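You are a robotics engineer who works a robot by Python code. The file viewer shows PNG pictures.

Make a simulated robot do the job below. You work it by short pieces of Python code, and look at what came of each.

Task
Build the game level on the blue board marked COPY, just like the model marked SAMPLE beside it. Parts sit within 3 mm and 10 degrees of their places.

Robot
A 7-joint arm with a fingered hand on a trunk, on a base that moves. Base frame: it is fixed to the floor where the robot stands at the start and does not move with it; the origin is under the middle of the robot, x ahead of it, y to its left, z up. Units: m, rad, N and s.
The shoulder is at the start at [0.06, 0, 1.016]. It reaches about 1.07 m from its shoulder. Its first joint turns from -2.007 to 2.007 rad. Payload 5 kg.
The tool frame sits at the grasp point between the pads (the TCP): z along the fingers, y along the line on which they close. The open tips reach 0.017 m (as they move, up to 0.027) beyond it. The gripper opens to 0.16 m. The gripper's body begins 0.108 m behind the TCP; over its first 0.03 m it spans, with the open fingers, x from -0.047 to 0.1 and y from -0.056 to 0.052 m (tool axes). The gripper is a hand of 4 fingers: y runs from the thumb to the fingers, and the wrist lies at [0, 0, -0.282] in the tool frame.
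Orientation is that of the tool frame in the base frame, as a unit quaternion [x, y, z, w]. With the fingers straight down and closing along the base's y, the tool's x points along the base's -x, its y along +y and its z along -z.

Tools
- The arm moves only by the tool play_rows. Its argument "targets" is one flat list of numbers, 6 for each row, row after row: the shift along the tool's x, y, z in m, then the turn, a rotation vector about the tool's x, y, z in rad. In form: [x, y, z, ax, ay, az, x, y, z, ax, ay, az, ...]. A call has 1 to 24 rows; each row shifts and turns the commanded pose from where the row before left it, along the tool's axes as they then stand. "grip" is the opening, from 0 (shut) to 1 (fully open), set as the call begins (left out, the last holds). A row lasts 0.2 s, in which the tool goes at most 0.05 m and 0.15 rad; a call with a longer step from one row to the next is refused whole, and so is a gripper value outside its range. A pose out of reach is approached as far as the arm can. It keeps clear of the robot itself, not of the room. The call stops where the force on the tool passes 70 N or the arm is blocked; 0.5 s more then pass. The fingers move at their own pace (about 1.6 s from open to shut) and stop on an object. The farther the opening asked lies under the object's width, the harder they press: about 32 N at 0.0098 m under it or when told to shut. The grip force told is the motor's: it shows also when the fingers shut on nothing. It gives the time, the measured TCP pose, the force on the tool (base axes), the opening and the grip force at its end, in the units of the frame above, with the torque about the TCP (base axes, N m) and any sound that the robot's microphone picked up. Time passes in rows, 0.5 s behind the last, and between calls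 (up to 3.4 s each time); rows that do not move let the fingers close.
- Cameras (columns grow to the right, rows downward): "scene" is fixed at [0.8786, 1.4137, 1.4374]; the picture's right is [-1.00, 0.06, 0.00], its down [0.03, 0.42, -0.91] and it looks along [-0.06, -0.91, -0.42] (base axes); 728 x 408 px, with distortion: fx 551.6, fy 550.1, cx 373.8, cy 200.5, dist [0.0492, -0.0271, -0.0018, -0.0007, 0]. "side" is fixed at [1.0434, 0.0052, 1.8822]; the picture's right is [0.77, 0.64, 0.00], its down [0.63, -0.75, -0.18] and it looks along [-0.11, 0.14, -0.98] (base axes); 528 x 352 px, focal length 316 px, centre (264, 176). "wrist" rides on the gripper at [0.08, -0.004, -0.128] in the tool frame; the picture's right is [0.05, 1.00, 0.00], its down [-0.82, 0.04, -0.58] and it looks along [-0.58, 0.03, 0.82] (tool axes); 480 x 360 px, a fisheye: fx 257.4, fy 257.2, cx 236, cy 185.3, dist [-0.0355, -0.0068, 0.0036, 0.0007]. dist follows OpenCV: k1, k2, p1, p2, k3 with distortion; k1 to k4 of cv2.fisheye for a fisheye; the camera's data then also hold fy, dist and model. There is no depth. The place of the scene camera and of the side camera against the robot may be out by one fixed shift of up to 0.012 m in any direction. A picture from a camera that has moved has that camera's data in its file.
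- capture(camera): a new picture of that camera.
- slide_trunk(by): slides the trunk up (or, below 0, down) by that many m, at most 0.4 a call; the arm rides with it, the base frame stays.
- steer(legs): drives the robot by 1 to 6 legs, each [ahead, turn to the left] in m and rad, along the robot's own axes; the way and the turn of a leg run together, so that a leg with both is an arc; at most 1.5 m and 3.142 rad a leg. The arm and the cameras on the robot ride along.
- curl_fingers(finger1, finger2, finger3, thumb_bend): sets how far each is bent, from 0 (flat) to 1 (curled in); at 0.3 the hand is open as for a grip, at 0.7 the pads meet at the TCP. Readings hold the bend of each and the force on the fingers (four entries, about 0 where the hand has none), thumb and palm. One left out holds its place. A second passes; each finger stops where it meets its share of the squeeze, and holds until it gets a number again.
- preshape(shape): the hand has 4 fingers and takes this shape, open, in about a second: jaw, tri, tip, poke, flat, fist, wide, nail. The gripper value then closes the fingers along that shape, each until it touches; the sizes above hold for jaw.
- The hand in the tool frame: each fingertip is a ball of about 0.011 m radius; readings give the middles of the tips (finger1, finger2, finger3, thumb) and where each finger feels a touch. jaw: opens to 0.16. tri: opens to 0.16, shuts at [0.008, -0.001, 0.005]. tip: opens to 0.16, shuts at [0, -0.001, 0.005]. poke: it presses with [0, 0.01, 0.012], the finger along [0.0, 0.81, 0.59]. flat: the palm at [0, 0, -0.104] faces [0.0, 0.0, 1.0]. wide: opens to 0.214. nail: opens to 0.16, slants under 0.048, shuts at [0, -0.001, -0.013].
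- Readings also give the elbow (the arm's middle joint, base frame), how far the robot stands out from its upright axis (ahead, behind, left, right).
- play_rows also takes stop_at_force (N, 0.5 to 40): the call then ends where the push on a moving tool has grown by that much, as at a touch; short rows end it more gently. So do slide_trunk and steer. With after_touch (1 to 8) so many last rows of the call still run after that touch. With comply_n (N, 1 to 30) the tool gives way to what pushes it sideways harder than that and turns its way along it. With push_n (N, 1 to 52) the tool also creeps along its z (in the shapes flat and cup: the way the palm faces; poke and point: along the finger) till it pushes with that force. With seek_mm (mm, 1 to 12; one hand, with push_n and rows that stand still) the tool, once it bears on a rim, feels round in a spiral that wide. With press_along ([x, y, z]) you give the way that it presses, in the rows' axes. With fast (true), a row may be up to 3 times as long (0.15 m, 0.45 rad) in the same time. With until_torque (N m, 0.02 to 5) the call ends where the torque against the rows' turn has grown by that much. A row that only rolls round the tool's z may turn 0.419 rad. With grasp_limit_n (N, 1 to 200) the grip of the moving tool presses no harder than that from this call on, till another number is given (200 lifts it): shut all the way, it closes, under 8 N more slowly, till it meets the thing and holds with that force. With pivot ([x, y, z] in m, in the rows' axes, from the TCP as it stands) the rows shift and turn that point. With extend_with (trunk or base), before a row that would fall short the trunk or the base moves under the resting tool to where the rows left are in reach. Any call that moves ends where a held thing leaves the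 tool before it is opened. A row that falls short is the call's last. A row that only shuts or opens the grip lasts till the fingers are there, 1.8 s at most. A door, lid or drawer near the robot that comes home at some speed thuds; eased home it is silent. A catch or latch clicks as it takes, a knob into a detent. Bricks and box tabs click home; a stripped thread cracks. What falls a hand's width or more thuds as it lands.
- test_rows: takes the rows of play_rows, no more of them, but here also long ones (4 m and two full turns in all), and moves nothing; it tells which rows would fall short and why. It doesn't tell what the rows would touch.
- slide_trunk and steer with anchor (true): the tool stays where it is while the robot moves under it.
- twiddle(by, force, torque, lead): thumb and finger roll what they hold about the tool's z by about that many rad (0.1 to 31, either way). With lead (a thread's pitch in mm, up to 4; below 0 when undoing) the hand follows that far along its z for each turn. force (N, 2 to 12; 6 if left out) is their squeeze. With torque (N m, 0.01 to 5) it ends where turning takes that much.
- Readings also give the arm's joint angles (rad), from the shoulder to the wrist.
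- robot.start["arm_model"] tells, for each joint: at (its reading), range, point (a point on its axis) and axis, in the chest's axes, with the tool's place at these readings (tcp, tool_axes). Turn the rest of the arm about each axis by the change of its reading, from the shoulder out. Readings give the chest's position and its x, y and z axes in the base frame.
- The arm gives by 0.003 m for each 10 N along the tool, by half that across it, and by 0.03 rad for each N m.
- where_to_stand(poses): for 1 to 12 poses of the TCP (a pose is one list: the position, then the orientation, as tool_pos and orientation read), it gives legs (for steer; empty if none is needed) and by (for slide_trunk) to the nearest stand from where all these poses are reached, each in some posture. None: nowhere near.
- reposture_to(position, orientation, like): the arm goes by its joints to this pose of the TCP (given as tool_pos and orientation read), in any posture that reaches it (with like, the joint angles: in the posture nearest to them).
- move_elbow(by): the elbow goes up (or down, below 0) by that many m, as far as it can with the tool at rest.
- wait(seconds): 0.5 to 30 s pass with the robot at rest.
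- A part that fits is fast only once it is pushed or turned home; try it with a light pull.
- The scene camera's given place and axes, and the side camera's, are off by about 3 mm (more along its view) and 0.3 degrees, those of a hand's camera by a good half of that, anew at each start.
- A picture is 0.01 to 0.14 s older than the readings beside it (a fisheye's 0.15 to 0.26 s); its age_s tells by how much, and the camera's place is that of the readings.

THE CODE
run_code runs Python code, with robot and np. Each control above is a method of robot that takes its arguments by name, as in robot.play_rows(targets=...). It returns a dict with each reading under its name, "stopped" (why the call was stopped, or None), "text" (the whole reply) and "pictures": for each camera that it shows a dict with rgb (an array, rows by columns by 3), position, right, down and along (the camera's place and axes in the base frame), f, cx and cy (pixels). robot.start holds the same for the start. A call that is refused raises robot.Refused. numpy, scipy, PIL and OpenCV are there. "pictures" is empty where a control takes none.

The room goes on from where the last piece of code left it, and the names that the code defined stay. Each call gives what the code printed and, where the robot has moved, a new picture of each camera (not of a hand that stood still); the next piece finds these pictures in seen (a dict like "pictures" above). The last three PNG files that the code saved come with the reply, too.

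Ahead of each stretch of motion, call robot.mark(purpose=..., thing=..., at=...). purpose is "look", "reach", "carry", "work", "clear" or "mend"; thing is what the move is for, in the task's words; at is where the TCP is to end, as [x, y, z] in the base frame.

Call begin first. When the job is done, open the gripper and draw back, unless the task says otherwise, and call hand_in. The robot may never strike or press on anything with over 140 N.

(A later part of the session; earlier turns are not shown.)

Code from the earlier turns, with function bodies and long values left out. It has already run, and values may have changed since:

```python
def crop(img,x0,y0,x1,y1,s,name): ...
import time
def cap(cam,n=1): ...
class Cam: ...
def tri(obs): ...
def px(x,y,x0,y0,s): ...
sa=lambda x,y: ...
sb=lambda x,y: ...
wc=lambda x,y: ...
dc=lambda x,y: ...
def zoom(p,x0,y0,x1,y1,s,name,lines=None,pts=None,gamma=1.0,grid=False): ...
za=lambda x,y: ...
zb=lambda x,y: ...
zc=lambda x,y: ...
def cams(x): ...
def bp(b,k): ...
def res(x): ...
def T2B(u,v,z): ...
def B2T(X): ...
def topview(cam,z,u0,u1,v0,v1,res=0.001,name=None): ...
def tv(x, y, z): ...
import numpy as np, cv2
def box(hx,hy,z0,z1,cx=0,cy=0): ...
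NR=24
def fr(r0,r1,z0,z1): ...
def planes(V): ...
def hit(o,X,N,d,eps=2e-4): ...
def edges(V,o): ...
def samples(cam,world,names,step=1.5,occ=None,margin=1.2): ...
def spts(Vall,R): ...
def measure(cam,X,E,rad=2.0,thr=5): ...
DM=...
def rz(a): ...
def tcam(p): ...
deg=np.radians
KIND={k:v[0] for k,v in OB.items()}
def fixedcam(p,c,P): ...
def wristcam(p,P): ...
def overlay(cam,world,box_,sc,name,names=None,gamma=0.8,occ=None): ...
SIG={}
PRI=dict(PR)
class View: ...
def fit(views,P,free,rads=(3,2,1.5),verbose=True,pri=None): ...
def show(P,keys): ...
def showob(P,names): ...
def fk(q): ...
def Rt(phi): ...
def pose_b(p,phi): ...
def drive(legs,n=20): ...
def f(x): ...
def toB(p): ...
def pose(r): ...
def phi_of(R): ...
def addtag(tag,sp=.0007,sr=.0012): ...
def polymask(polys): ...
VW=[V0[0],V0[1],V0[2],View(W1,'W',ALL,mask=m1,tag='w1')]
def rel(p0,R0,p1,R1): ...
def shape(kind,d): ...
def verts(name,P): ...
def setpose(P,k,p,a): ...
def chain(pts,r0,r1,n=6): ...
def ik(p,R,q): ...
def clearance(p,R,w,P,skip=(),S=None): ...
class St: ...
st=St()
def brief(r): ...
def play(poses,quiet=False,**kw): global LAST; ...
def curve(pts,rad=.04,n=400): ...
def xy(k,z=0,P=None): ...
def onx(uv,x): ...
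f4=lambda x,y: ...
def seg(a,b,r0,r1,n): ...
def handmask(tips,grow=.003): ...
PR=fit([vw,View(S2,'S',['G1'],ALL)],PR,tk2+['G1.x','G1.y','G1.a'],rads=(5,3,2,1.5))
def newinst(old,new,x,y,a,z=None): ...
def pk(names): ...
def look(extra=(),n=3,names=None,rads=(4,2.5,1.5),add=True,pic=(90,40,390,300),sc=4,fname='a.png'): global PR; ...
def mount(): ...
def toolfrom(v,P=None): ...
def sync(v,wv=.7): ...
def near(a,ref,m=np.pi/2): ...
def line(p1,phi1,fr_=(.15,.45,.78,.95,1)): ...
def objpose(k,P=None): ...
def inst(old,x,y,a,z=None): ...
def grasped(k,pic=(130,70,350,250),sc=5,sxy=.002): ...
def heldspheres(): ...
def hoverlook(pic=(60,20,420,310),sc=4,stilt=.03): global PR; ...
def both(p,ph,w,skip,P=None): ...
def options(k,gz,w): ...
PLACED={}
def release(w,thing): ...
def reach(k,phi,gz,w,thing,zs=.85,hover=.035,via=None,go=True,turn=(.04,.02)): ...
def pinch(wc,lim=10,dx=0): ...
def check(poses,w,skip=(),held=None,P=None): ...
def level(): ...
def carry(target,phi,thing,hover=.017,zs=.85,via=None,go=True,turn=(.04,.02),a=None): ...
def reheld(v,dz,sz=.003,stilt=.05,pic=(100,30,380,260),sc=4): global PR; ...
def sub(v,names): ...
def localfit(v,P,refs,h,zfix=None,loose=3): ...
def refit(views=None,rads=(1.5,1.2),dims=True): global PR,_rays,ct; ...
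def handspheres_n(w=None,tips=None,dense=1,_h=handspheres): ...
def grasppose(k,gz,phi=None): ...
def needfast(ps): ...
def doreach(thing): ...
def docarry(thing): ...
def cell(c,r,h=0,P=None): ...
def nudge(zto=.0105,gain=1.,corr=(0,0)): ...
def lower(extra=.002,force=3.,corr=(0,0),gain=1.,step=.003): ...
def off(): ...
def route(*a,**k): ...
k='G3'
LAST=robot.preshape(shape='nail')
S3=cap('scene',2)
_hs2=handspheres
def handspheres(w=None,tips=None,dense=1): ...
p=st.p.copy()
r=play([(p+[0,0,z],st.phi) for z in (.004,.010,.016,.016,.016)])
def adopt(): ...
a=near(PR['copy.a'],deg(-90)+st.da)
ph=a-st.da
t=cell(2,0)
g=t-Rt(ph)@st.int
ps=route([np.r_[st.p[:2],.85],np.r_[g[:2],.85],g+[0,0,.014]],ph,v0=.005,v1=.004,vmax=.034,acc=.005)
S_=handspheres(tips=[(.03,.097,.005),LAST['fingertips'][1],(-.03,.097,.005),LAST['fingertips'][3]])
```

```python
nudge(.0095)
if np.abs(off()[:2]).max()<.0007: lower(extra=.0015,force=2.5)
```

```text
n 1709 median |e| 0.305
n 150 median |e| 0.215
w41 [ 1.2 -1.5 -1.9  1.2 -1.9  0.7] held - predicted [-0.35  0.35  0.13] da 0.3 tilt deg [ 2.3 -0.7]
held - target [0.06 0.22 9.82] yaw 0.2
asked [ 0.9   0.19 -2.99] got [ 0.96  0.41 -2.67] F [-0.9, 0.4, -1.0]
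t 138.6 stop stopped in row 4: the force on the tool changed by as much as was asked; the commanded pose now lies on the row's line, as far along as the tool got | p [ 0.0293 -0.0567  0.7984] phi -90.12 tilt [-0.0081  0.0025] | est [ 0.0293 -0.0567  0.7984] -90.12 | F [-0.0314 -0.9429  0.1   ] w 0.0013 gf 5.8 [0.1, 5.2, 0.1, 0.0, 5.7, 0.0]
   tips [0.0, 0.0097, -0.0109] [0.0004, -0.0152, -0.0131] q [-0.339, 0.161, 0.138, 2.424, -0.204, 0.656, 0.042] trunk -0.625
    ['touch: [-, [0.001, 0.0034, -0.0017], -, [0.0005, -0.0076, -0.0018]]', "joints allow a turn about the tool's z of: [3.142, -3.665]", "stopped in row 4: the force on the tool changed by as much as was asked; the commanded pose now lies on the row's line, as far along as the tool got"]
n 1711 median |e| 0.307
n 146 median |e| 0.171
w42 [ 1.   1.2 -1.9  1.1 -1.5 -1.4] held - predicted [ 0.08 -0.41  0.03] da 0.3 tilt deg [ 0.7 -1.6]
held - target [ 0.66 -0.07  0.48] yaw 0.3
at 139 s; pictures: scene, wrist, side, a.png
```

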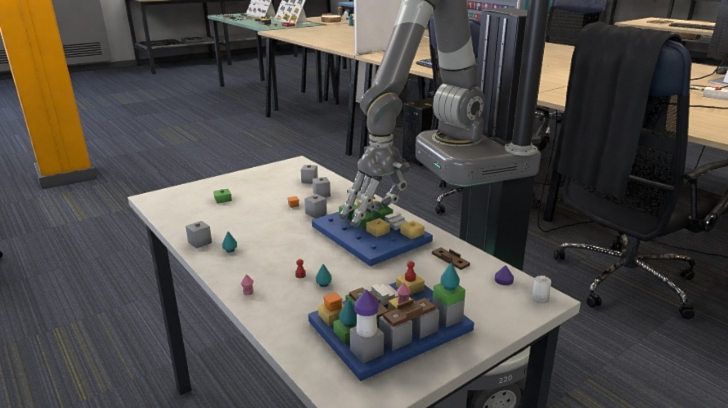

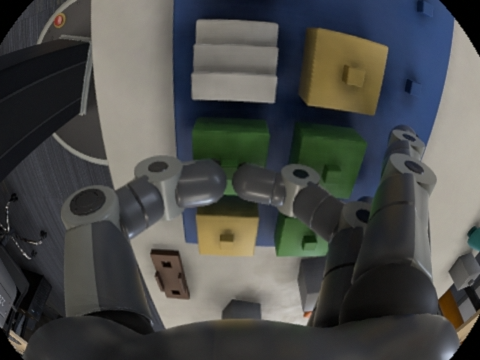

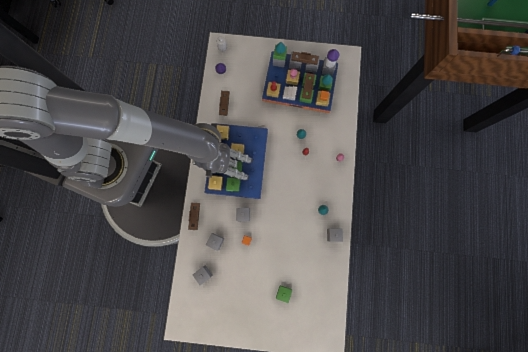

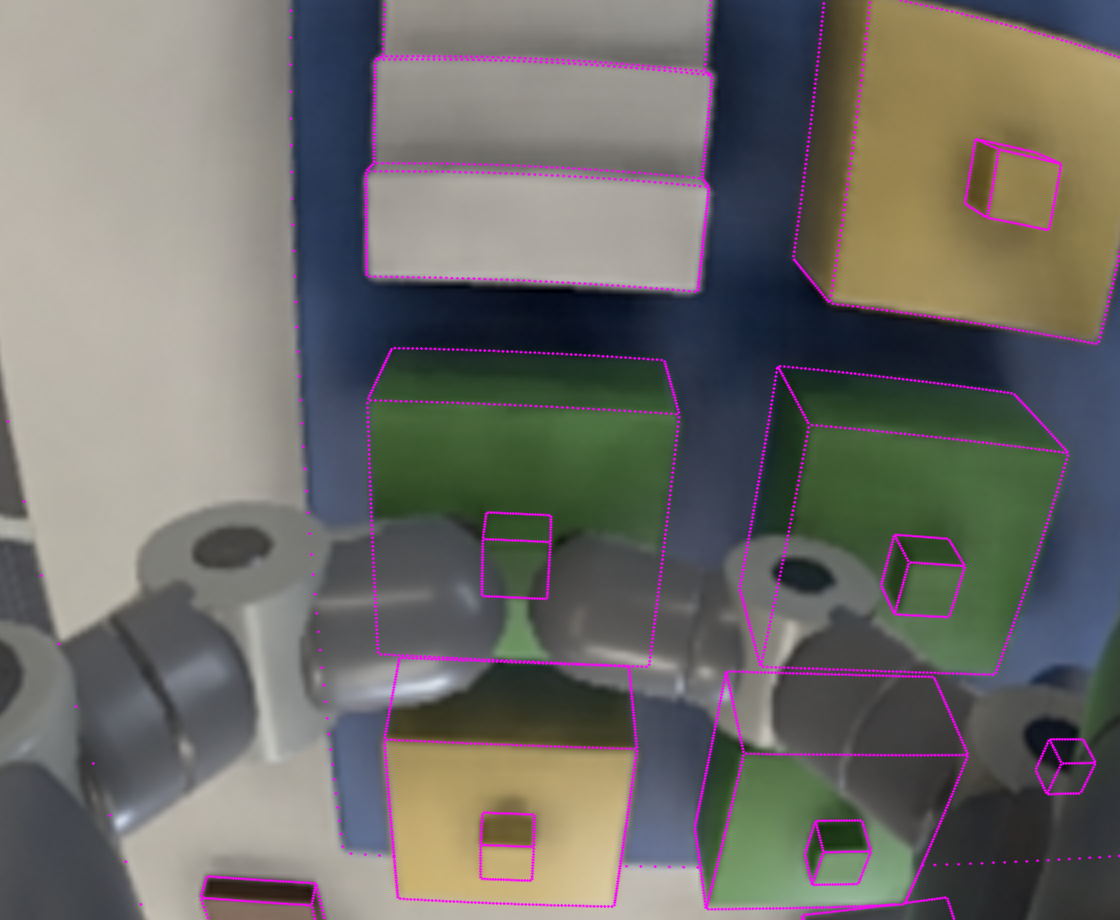

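```python
release(.016,'green block')
k='S1'; ph=near(PR[k+'.a'],deg(-82)); g=xy(k,.875)
ps=route([np.r_[st.p[:2],.875],g],ph,turn=(.05,.03),v0=.006)[:-2]; check(ps,.016)
robot.mark(purpose='reach',thing='grey block',at=toB(xy(k,.798))); level(); play(ps)
LAST=robot.preshape(shape='tip'); print(LAST['fingertips'])
options(k,.043,.058)
st.k,st.gz,st.w,st.gphi=k,.043,.058,ph; g,ph=grasppose(k,.043,ph)
r=play(line(g+[0,0,.038],ph,fr_=(.05,.16,.32,.52,.72,.88,1,1,1)),w=.058)
v=look(pk([k]),pic=(60,20,420,310)); sync(v)
```

```text
t 140.1 stop None | p [ 0.0302 -0.058   0.797 ] phi -90.12 tilt [-0.0054  0.0017] | est [ 0.0303 -0.0576  0.7977] -90.06 | F [-0.2232 -0.3319 -0.1   ] w 0.0157 gf 0.1 [0.0, 0.0, 0.1, 0.0, 0.0, 0.0]
   tips [-0.0002, 0.0194, -0.0115] [0.0003, -0.0201, -0.0131] q [-0.339, 0.159, 0.138, 2.426, -0.204, 0.654, 0.042] trunk -0.625
    ['mean force: [0.03, 0.11, 0.24]', "joints allow a turn about the tool's z of: [3.142, -3.665]"]
idle [0.03, 0.1246, -0.0138]
10 rows; clear mm: 5:G3_39 17 34 55 70 70 75 70 69 69
t 142.6 stop None | p [0.1915 0.0489 0.8751] phi -81.71 tilt [-0.0004  0.0045] | est [0.1913 0.0486 0.875 ] -81.93 | F [ 0.3892  0.2203 -0.1   ] w 0.0158 gf 0.0 [0.0, 0.0, 0.0, 0.0, 0.0, 0.1]
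   tips [-0.0002, 0.0194, -0.0115] [0.0003, -0.0201, -0.0131] q [-0.087, 0.232, -0.021, 2.047, -0.255, 1.005, -0.649] trunk -0.625
    ["joints allow a turn about the tool's z of: [3.84, -2.443]"]
[[0.0303, 0.124, -0.0153], [0.0003, 0.0898, 0.007], [-0.0306, 0.1237, -0.0153], [0.0007, -0.0896, 0.005]]
S1  -172: 18 copy / 11 chest
S1   -82: 50 copy / 38 copy
S1     8: 5 G1b_4 / -14 G1b_4
S1    98: 26 S2 / 21 S2
t 145.8 stop None | p [0.1918 0.0484 0.8352] phi -81.71 tilt [0.0023 0.0038] | est [0.1916 0.0492 0.836 ] -81.93 | F [-0.279  -0.4149  0.    ] w 0.0585 gf 0.0 [0.1, 0.0, 0.0, 0.0, 0.1, 0.0]
   tips [0.0004, 0.0362, 0.0062] [-0.0004, -0.0447, 0.0045] q [-0.084, 0.297, -0.019, 2.08, -0.22, 0.888, -0.616] trunk -0.625
    ['mean force: [0.16, -0.11, 0.0]', "joints allow a turn about the tool's z of: [5.585, -2.967]"]
n 1307 median |e| 0.239
w43 [ 1.  -0.3  0.1  1.6 -2.8  0.1]
at 146 s; pictures: scene, wrist, side, a.png
```

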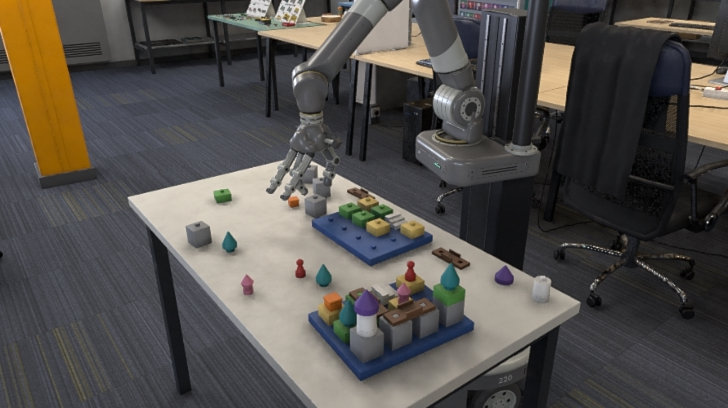

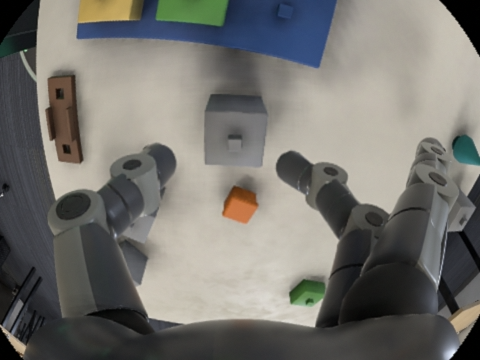

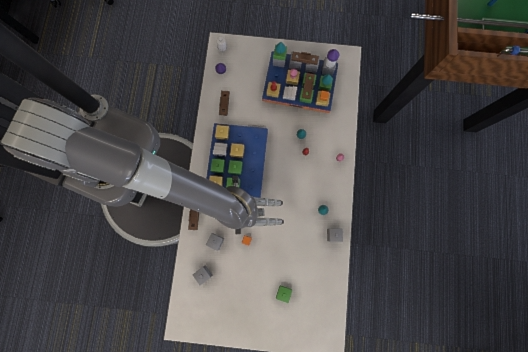

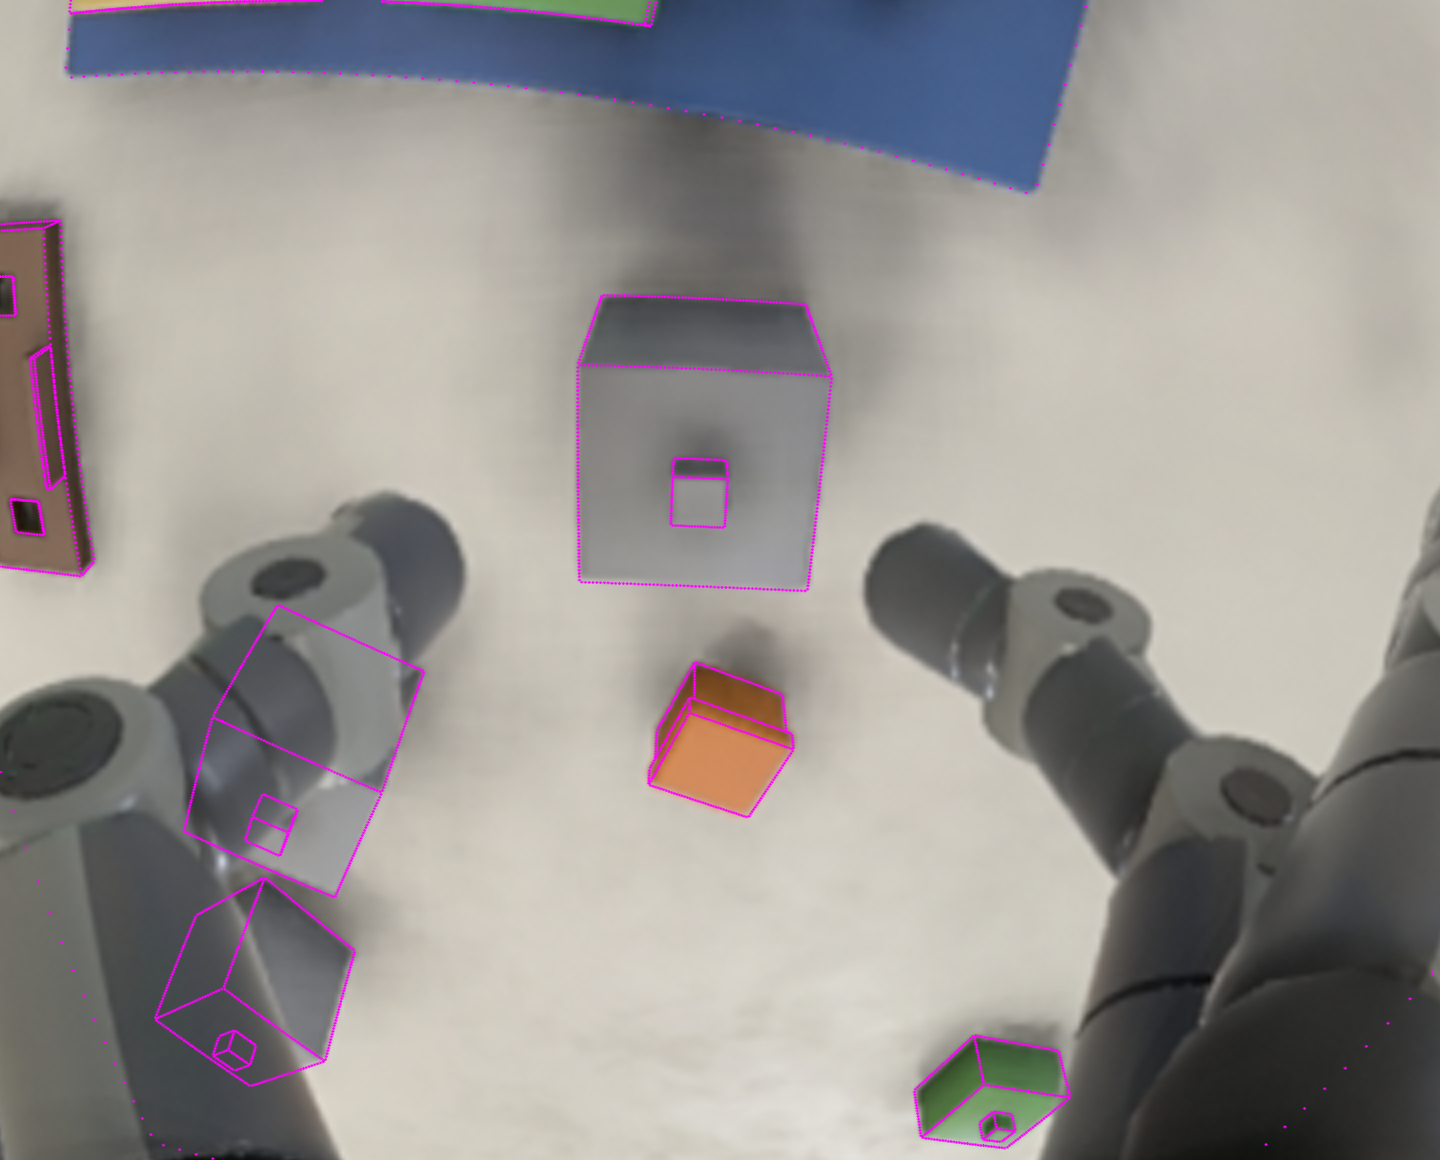

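```python
def report():
    for k,(t,a) in PLACED.items():
        p,R=objpose(k); print(k,((p-t)*1000).round(1),'%.1f'%np.degrees(PR[k+'.a']-a),end=' | ')
    print()
VW[:]=[x for x in VW if x.tag not in('w19','w28','w33','w10','w14','w20','w29','w34','w41')]
for k_ in PLACED: PRI[k_+'.z']=cell(0,0)[2]+(.0007 if KIND[k_]=='low' else 0)
t0=time.time(); refit(); print(time.time()-t0); report(); show(PR,list(DM))
def pinch(wc,lim=12,dx=0):
    g,ph=grasppose(st.k,st.gz,st.gphi if KIND[st.k] in('tree','pink','red','roof') else near(PR[st.k+'.a'],st.phi))
    cy=(LAST['fingertips'][1][1]+LAST['fingertips'][3][1])/2; g=g+Rt(ph)@[dx,-(cy+.001)/2,0]
    ps=line(g,ph); check(ps,st.w,skip=(st.k,)); play(ps,quiet=True)
    r=play([(st.p,st.phi)],w=wc,grasp_limit_n=lim); print('idle',r['fingertips'][0])
pinch(0,lim=14); grasped(st.k)
if LAST['grip_width']>.036: carry(cell(3,2),-90,'grey block',zs=.85,hover=.014,turn=(.03,.03))
```

```text
n 41638 median |e| 0.217
zt=750.0  BT=21.0  h1=23.1  h2=47.6  bw=21.8  sw=4.7  sh=8.1  pitch=62.0  BW=129.3  BD=99.4
W.0=2.4  W.1=0.5  W.2=0.1  W.3=-3.0  W.4=1.8  W.5=0.2
copy -0.0019 0.0026 -0.1 | 
50.36953783035278
G1b_4 [-1.3  1.3  1.7] 0.4 | Y2_14 [-0.3 -0.2  1.2] -0.0 | stairs_19 [-0.8  0.3  1.2] 0.1 | Y1_23 [-1.1 -0.2  1.2] -0.3 | Y3_28 [-0.5  0.3  0.7] -0.4 | G2_33 [-0.9  0.5  0.6] -0.3 | G3_39 [0.  0.  0.7] 0.0 | 
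bw=21.8  h1=23.1  h2=47.6  sw=4.7  sh=8.1  BW=129.3  BD=99.4  BT=21.0  pitch=62.0  tr0=10.9  tz0=13.3  tr1=20.7  tz1=55.2  rr0=11.8  rz0=9.5  rr1=3.7  rz1=27.9  rhz=34.4  rhr=8.6  pr0=10.9  pz0=10.6  pr1=10.7  pz1=25.9  pr2=13.3  pz2=47.1  wr=16.9  wz=46.9  fr=20.7  fz0=11.0  fz1=40.5  cw=12.5  cl=12.5  cz0=16.4  cw1=13.7  cl1=13.8  cz1=21.8  bl=47.7  bb=15.9  bt=8.0  rl=17.4  rt=0.0  rz=16.3  hw=5.4  s0=11.1  s1=17.1  s2=18.3  s3=23.6  TW=570.0  TD=299.0
5 rows; clear mm: 65 58 52 51 50
t 148.8 stop None | p [0.1911 0.0517 0.7976] phi -81.71 tilt [0.0023 0.0038] | est [0.1909 0.0508 0.798 ] -81.74 | F [-0.2747  0.6667 -0.3   ] w 0.0403 gf 13.5 [0.1, 12.3, 0.1, 0.0, 12.2, 0.0]
   tips [0.0002, 0.03, 0.0056] [0.0002, -0.032, 0.0038] q [-0.086, 0.375, -0.014, 2.093, -0.188, 0.782, -0.583] trunk -0.625
    ['mean force: [0.2, 0.25, -0.06]', 'touch: [-, [-0.0001, 0.0217, 0.0063], -, [0.0002, -0.0222, 0.004]]', "joints allow a turn about the tool's z of: [5.411, -2.967]"]
idle [0.0301, 0.1117, -0.0062]
n 1222 median |e| 0.18
w44 [-0.  -0.4 -0.2  1.3 -0.7 -0.2]
moved by pinch [-0.2788  2.2846] 0.0 deg in tool [-0.6838 -0.1174 47.6777] da 90.1
10 rows; clear mm: 39 38 35 23 16 18 18 14 14 14
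phi -90.10962779232129 a -0.05062208134780448
at the seat:   -90: 4 G1b_4 / 5 G1b_4
t 151.0 stop None | p [0.0886 0.066  0.8323] phi -89.87 tilt [-0.0018 -0.0009] | est [0.0899 0.065  0.8327] -90.11 | F [ 0.0014  0.3606 -0.6   ] w 0.0403 gf 13.9 [0.1, 12.2, 0.0, 0.0, 12.2, 0.0]
   tips [0.0002, 0.03, 0.0056] [0.0002, -0.032, 0.0038] q [-0.281, 0.318, 0.021, 2.061, -0.244, 0.89, -0.227] trunk -0.625
    ['mean force: [0.13, -0.06, -0.85]', 'touch: [-, [0.0003, 0.0225, 0.0056], -, [-0.0005, -0.022, 0.004]]', "joints allow a turn about the tool's z of: [5.236, -3.316]"]
idle [0.0296, 0.0954, 0.005]
n 1605 median |e| 0.253
n 250 median |e| 0.229
w45 [-0.2  0.3 -1.7 -1.4 -1.3 -1. ] held - predicted [-0.16  0.17 -0.24] da -0.2 tilt deg [-0.4 -0.1]
held - target [-1.7  -0.08 12.86] yaw 0.2
at 151 s; pictures: scene, wrist, side, a.png
```

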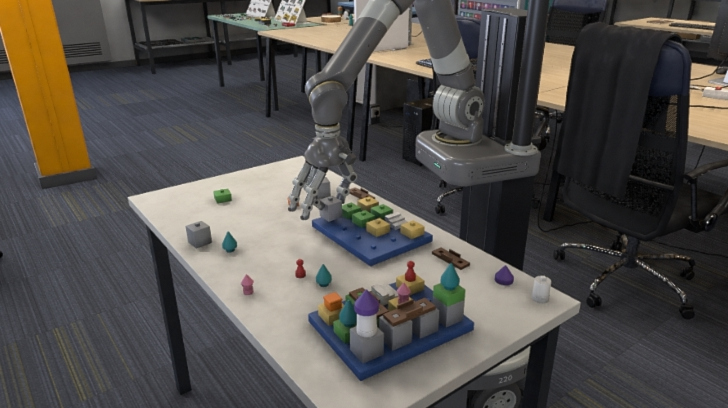

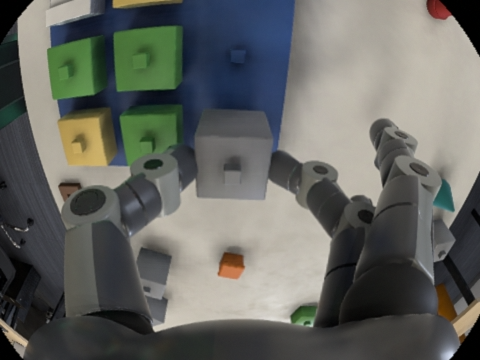

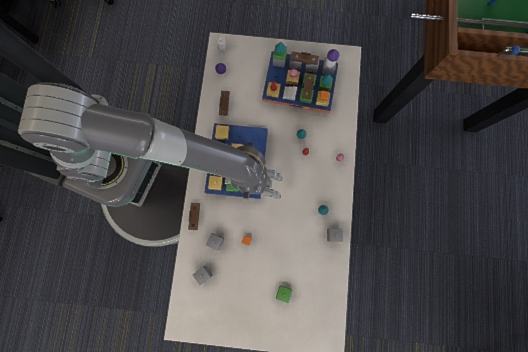

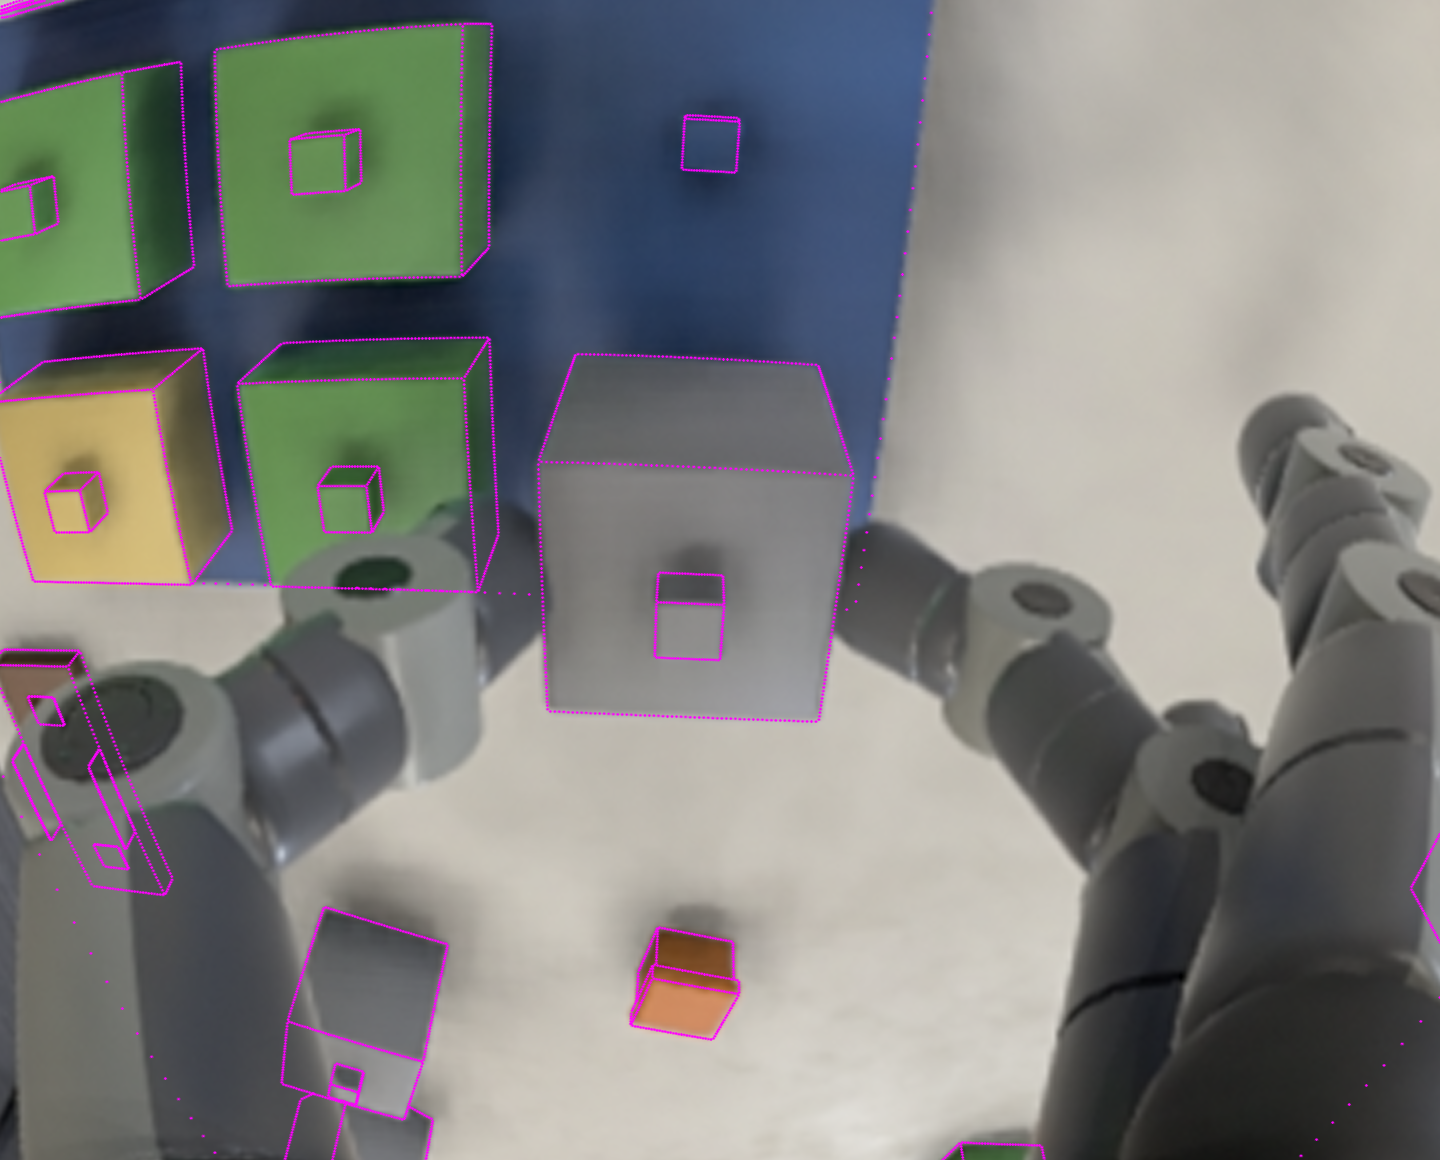

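```python
PR['rt']=PRI['rt']=.002; SIG['rt']=.0001
def seat(**kw):
    if np.abs(off()[:2]).max()>.0006 or off()[2]>.016: nudge(.0098)
    if np.abs(off()[:2]).max()<.001: lower(**kw)
    else: print('NOT LOWERED')
seat()
```

```text
n 1557 median |e| 0.237
n 249 median |e| 0.218
w46 [-0.8 -1.3  0.9  0.3 -1.4  1. ] held - predicted [-0.16  0.17 -0.23] da -0.2 tilt deg [-0.3 -0. ]
held - target [ 1.06 -0.17 11.45] yaw 0.3
asked [ 1.7   0.08 -3.06] got [ 2.75 -0.09 -1.41] F [0.1, 0.6, -0.6]
NOT LOWERED
at 152 s; pictures: scene, wrist, side, a.png
```

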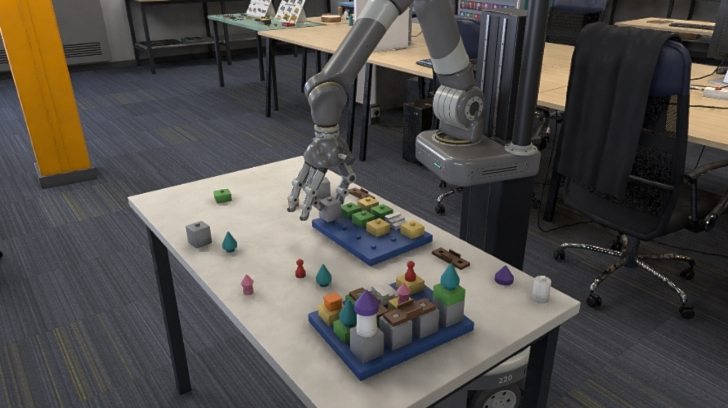

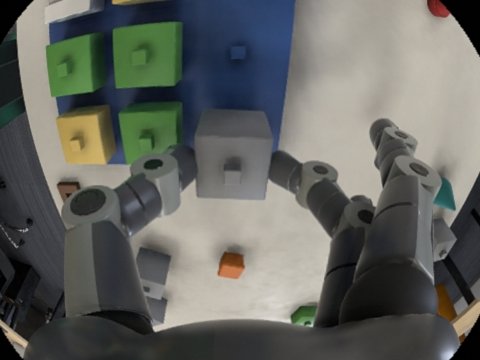

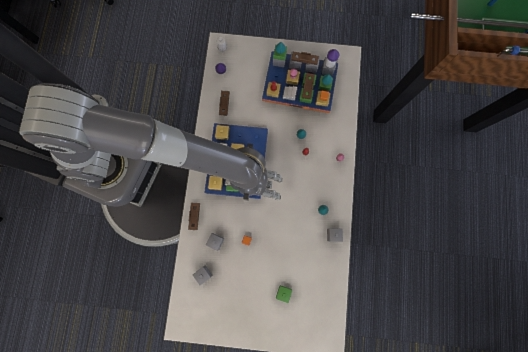

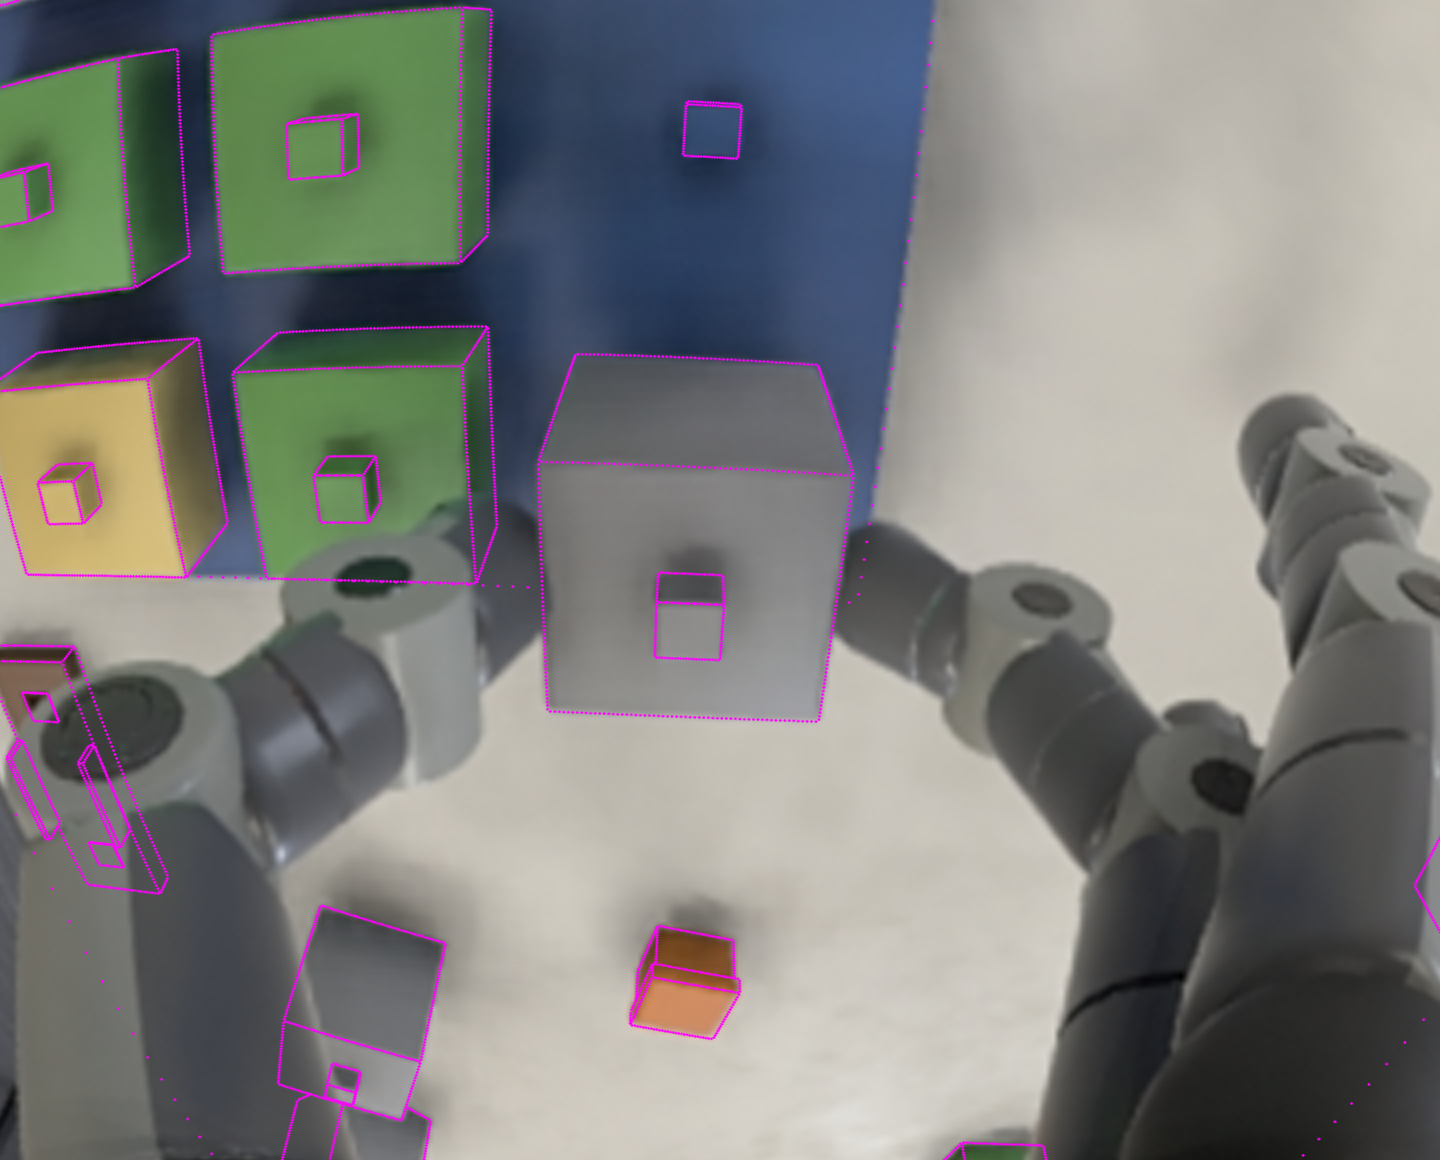

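```python
def docarry(thing):
    robot.mark(purpose='carry',thing=thing,at=toB(st.g)); level()
    for i in range(0,len(st.ps),24): play(st.ps[i:i+24],**needfast(st.ps[i:i+24]))
    global LAST
    LAST=robot.wait(seconds=.5); print('idle',LAST['fingertips'][0]); st.v=hoverlook()
lower()
```

```text
t 154.0 stop stopped in row 7: the force on the tool changed by as much as was asked; the commanded pose now lies on the row's line, as far along as the tool got | p [0.0926 0.0653 0.8191] phi -89.87 tilt [-0.0018 -0.0009] | est [0.0926 0.0653 0.8191] -89.87 | F [-0.1116 -0.166   0.5   ] w 0.0402 gf 13.9 [0.0, 12.7, 0.0, 0.0, 13.3, 0.1]
   tips [0.0004, 0.0283, 0.007] [0.0002, -0.032, 0.0038] q [-0.278, 0.342, 0.021, 2.07, -0.234, 0.852, -0.218] trunk -0.625
    ['touch: [-, [-0.0001, 0.0219, 0.0058], -, [0.0002, -0.0227, 0.0038]]', "joints allow a turn about the tool's z of: [5.236, -3.316]", "stopped in row 7: the force on the tool changed by as much as was asked; the commanded pose now lies on the row's line, as far along as the tool got"]
n 1556 median |e| 0.256
n 246 median |e| 0.281
w47 [ 0.3 -1.  -0.6  1.9  0.1 -2.1] held - predicted [-0.36  0.18 -0.03] da -0.2 tilt deg [-0.1  0.3]
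held - target [ 0.21  0.26 -0.21] yaw 0.3
at 154 s; pictures: scene, wrist, side, a.png
```

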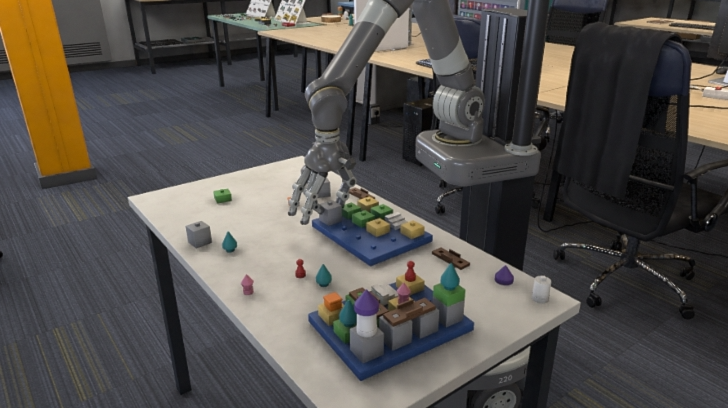

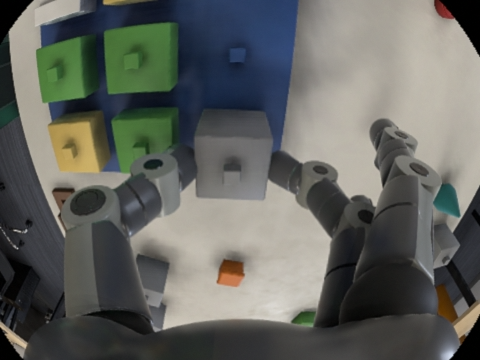

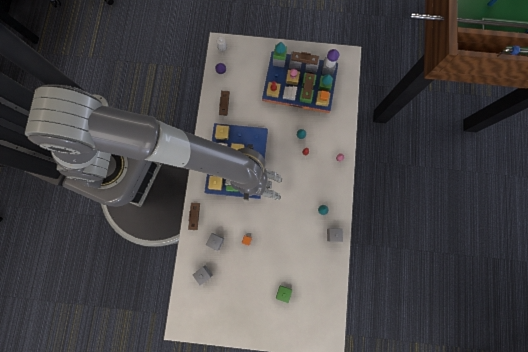

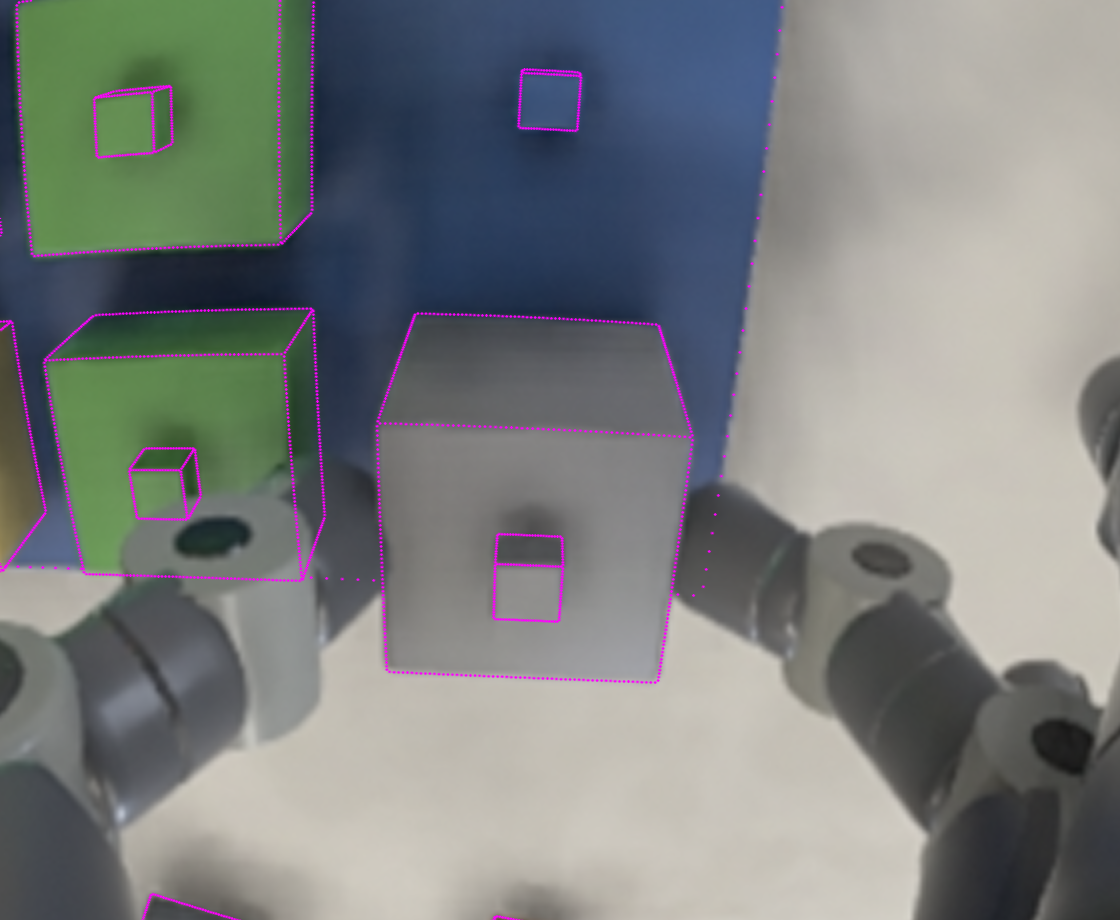

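```python
release(.058,'grey block')
reach('S2',-108,.043,.058,'grey block',zs=.872,hover=.04)
```

```text
t 155.5 stop None | p [0.0926 0.0654 0.819 ] phi -89.87 tilt [-0.0018 -0.0009] | est [0.0918 0.065  0.8189] -89.79 | F [ 0.0544 -0.2776  0.6   ] w 0.0577 gf 0.0 [0.0, 0.0, 0.1, 0.0, 0.0, 0.0]
   tips [-0.0004, 0.0388, 0.006] [0.0005, -0.0411, 0.0044] q [-0.278, 0.342, 0.021, 2.07, -0.234, 0.852, -0.218] trunk -0.625
    ['mean force: [-0.12, 0.03, 0.34]', "joints allow a turn about the tool's z of: [5.236, -3.316]"]
idle [0.0304, 0.1241, -0.0133]
13 rows; clear mm: 7:S1_44 9:S1_44 21 31 44 74 63 57 49 36 28 28 28
phi -108.23224338838557
t 158.3 stop None | p [ 0.2915 -0.0361  0.8392] phi -108.23 tilt [-0.0012 -0.0025] | est [ 0.2927 -0.0357  0.8384] -108.23 | F [-1.0774  1.0859  0.5   ] w 0.0577 gf 0.1 [0.0, 0.0, 0.0, 0.1, 0.1, 0.0]
   tips [-0.0004, 0.0388, 0.006] [0.0005, -0.0411, 0.0044] q [0.044, 0.208, -0.185, 2.204, -0.171, 0.853, -0.466] trunk -0.625
    ['mean force: [0.08, -0.51, 0.37]', "joints allow a turn about the tool's z of: [5.585, -2.618]"]
n 1051 median |e| 0.246
w48 [ 0.   1.3 -0.8 -0.3 -0.6 -3.2]
shift [-0.1125  0.1247] -0.1
at 158 s; pictures: scene, wrist, side, a.png
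```

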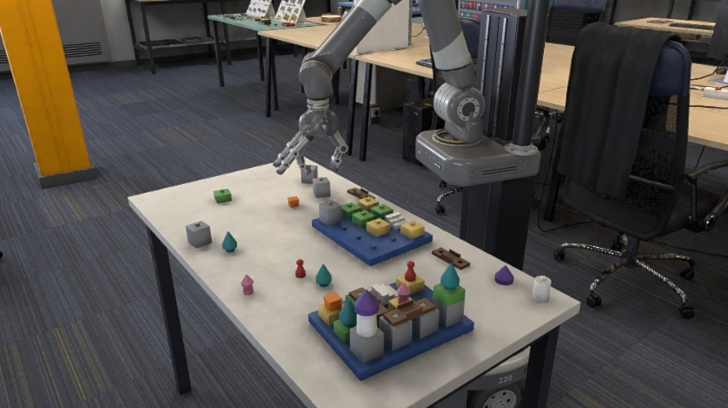

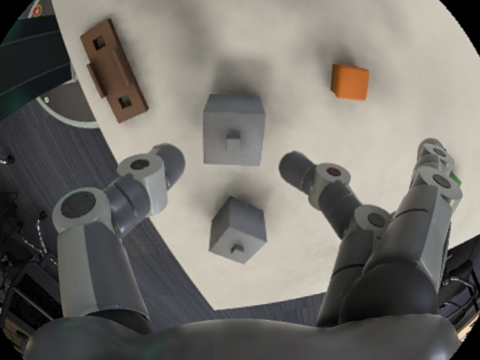

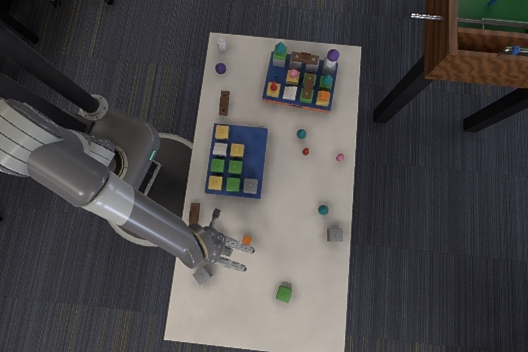

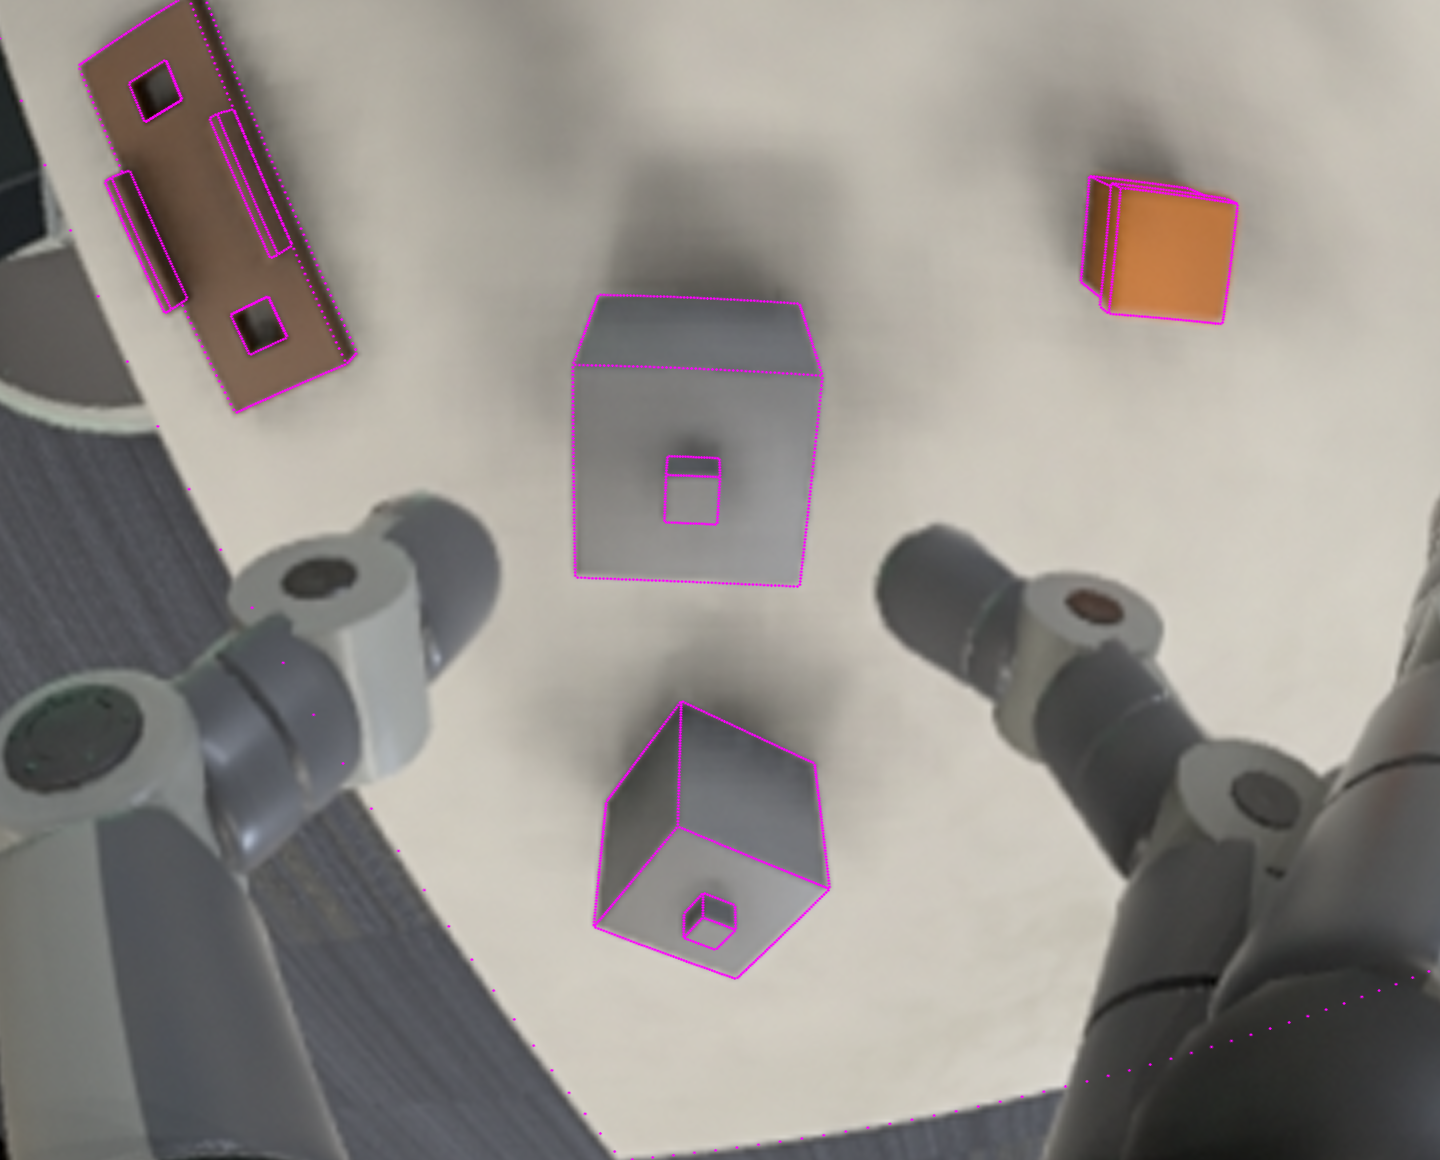

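```python
def heldspheres():
    out=[]
    for V in shape(KIND[st.held],PR):
        if len(V)==8:
            lo,hi=V.min(0),V.max(0); g=[np.linspace(lo[i],hi[i],max(2,int((hi[i]-lo[i])/.008)+1)) for i in range(3)]
            G=np.stack(np.meshgrid(*g),-1).reshape(-1,3); out.append(G[(np.isclose(G,lo)|np.isclose(G,hi)).any(1)&(G[:,2]<hi[2]-1e-6)|np.isclose(G[:,2],lo[2])])
        else: out.append(np.r_[V[::2],V[:NR].mean(0,keepdims=True)])
    V=np.concatenate(out)
    return np.c_[V@(Rt(0).T@rz(st.da)).T+st.int,np.zeros(len(V))]
pinch(0,lim=14); grasped(st.k)
if LAST['grip_width']>.036: carry(cell(2,2),-90,'grey block',zs=.905,hover=.0135,turn=(.04,.06))
```

```text
5 rows; clear mm: 64 54 41 34 32
t 161.3 stop None | p [ 0.2921 -0.0358  0.7967] phi -108.23 tilt [-0.0012 -0.0025] | est [ 0.2931 -0.0353  0.798 ] -108.29 | F [-0.3076 -0.6367 -0.1   ] w 0.0398 gf 13.7 [0.0, 12.4, 0.1, 0.0, 12.4, 0.0]
   tips [0.0005, 0.03, 0.0056] [-0.0002, -0.0321, 0.004] q [0.058, 0.297, -0.173, 2.227, -0.105, 0.723, -0.454] trunk -0.625
    ['mean force: [-0.19, 0.09, 0.06]', 'touch: [-, [-0.0009, 0.0222, 0.006], -, [-0.0003, -0.0219, 0.0044]]', "joints allow a turn about the tool's z of: [5.411, -3.316]"]
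idle [0.0299, 0.1085, -0.0028]
n 1188 median |e| 0.246
w49 [-0.   1.  -0.9 -0.7 -1.  -3.9]
moved by pinch [0.3473 0.8253] 0.1 deg in tool [ 0.0903  0.5264 47.0355] da 90.1
17 rows; clear mm: 13 26 45 68 89 102 72 44 31 31 29 20 18 18 14 14 14
phi -90.18521926536634 a -0.05062208134780448
at the seat:   -90: 4 G2_33 / 5 G2_33
t 164.9 stop None | p [0.0287 0.0655 0.8308] phi -90.53 tilt [ 0.0027 -0.0008] | est [0.0291 0.0644 0.8314] -90.19 | F [ 0.8013 -0.7797 -0.6   ] w 0.0398 gf 14.3 [0.1, 12.3, 0.0, 0.0, 12.3, 0.0]
   tips [0.0005, 0.03, 0.0056] [-0.0001, -0.0311, 0.0049] q [-0.337, 0.33, 0.103, 2.049, -0.286, 0.892, -0.051] trunk -0.625
    ['mean force: [0.26, -0.05, -1.1]', 'touch: [-, [0.0003, 0.022, 0.0066], -, [0.0, -0.0208, 0.0044]]', "joints allow a turn about the tool's z of: [5.061, -3.491]"]
idle [0.0297, 0.0943, 0.0042]
n 1814 median |e| 0.291
n 248 median |e| 0.228
w50 [-0.1  0.1 -1.9 -0.   0.1 -0.3] held - predicted [ 0.12 -0.44 -0.09] da -0.4 tilt deg [-0.8  0.3]
held - target [ 0.59  0.64 12.93] yaw -0.5
at 165 s; pictures: scene, wrist, side, a.png
```

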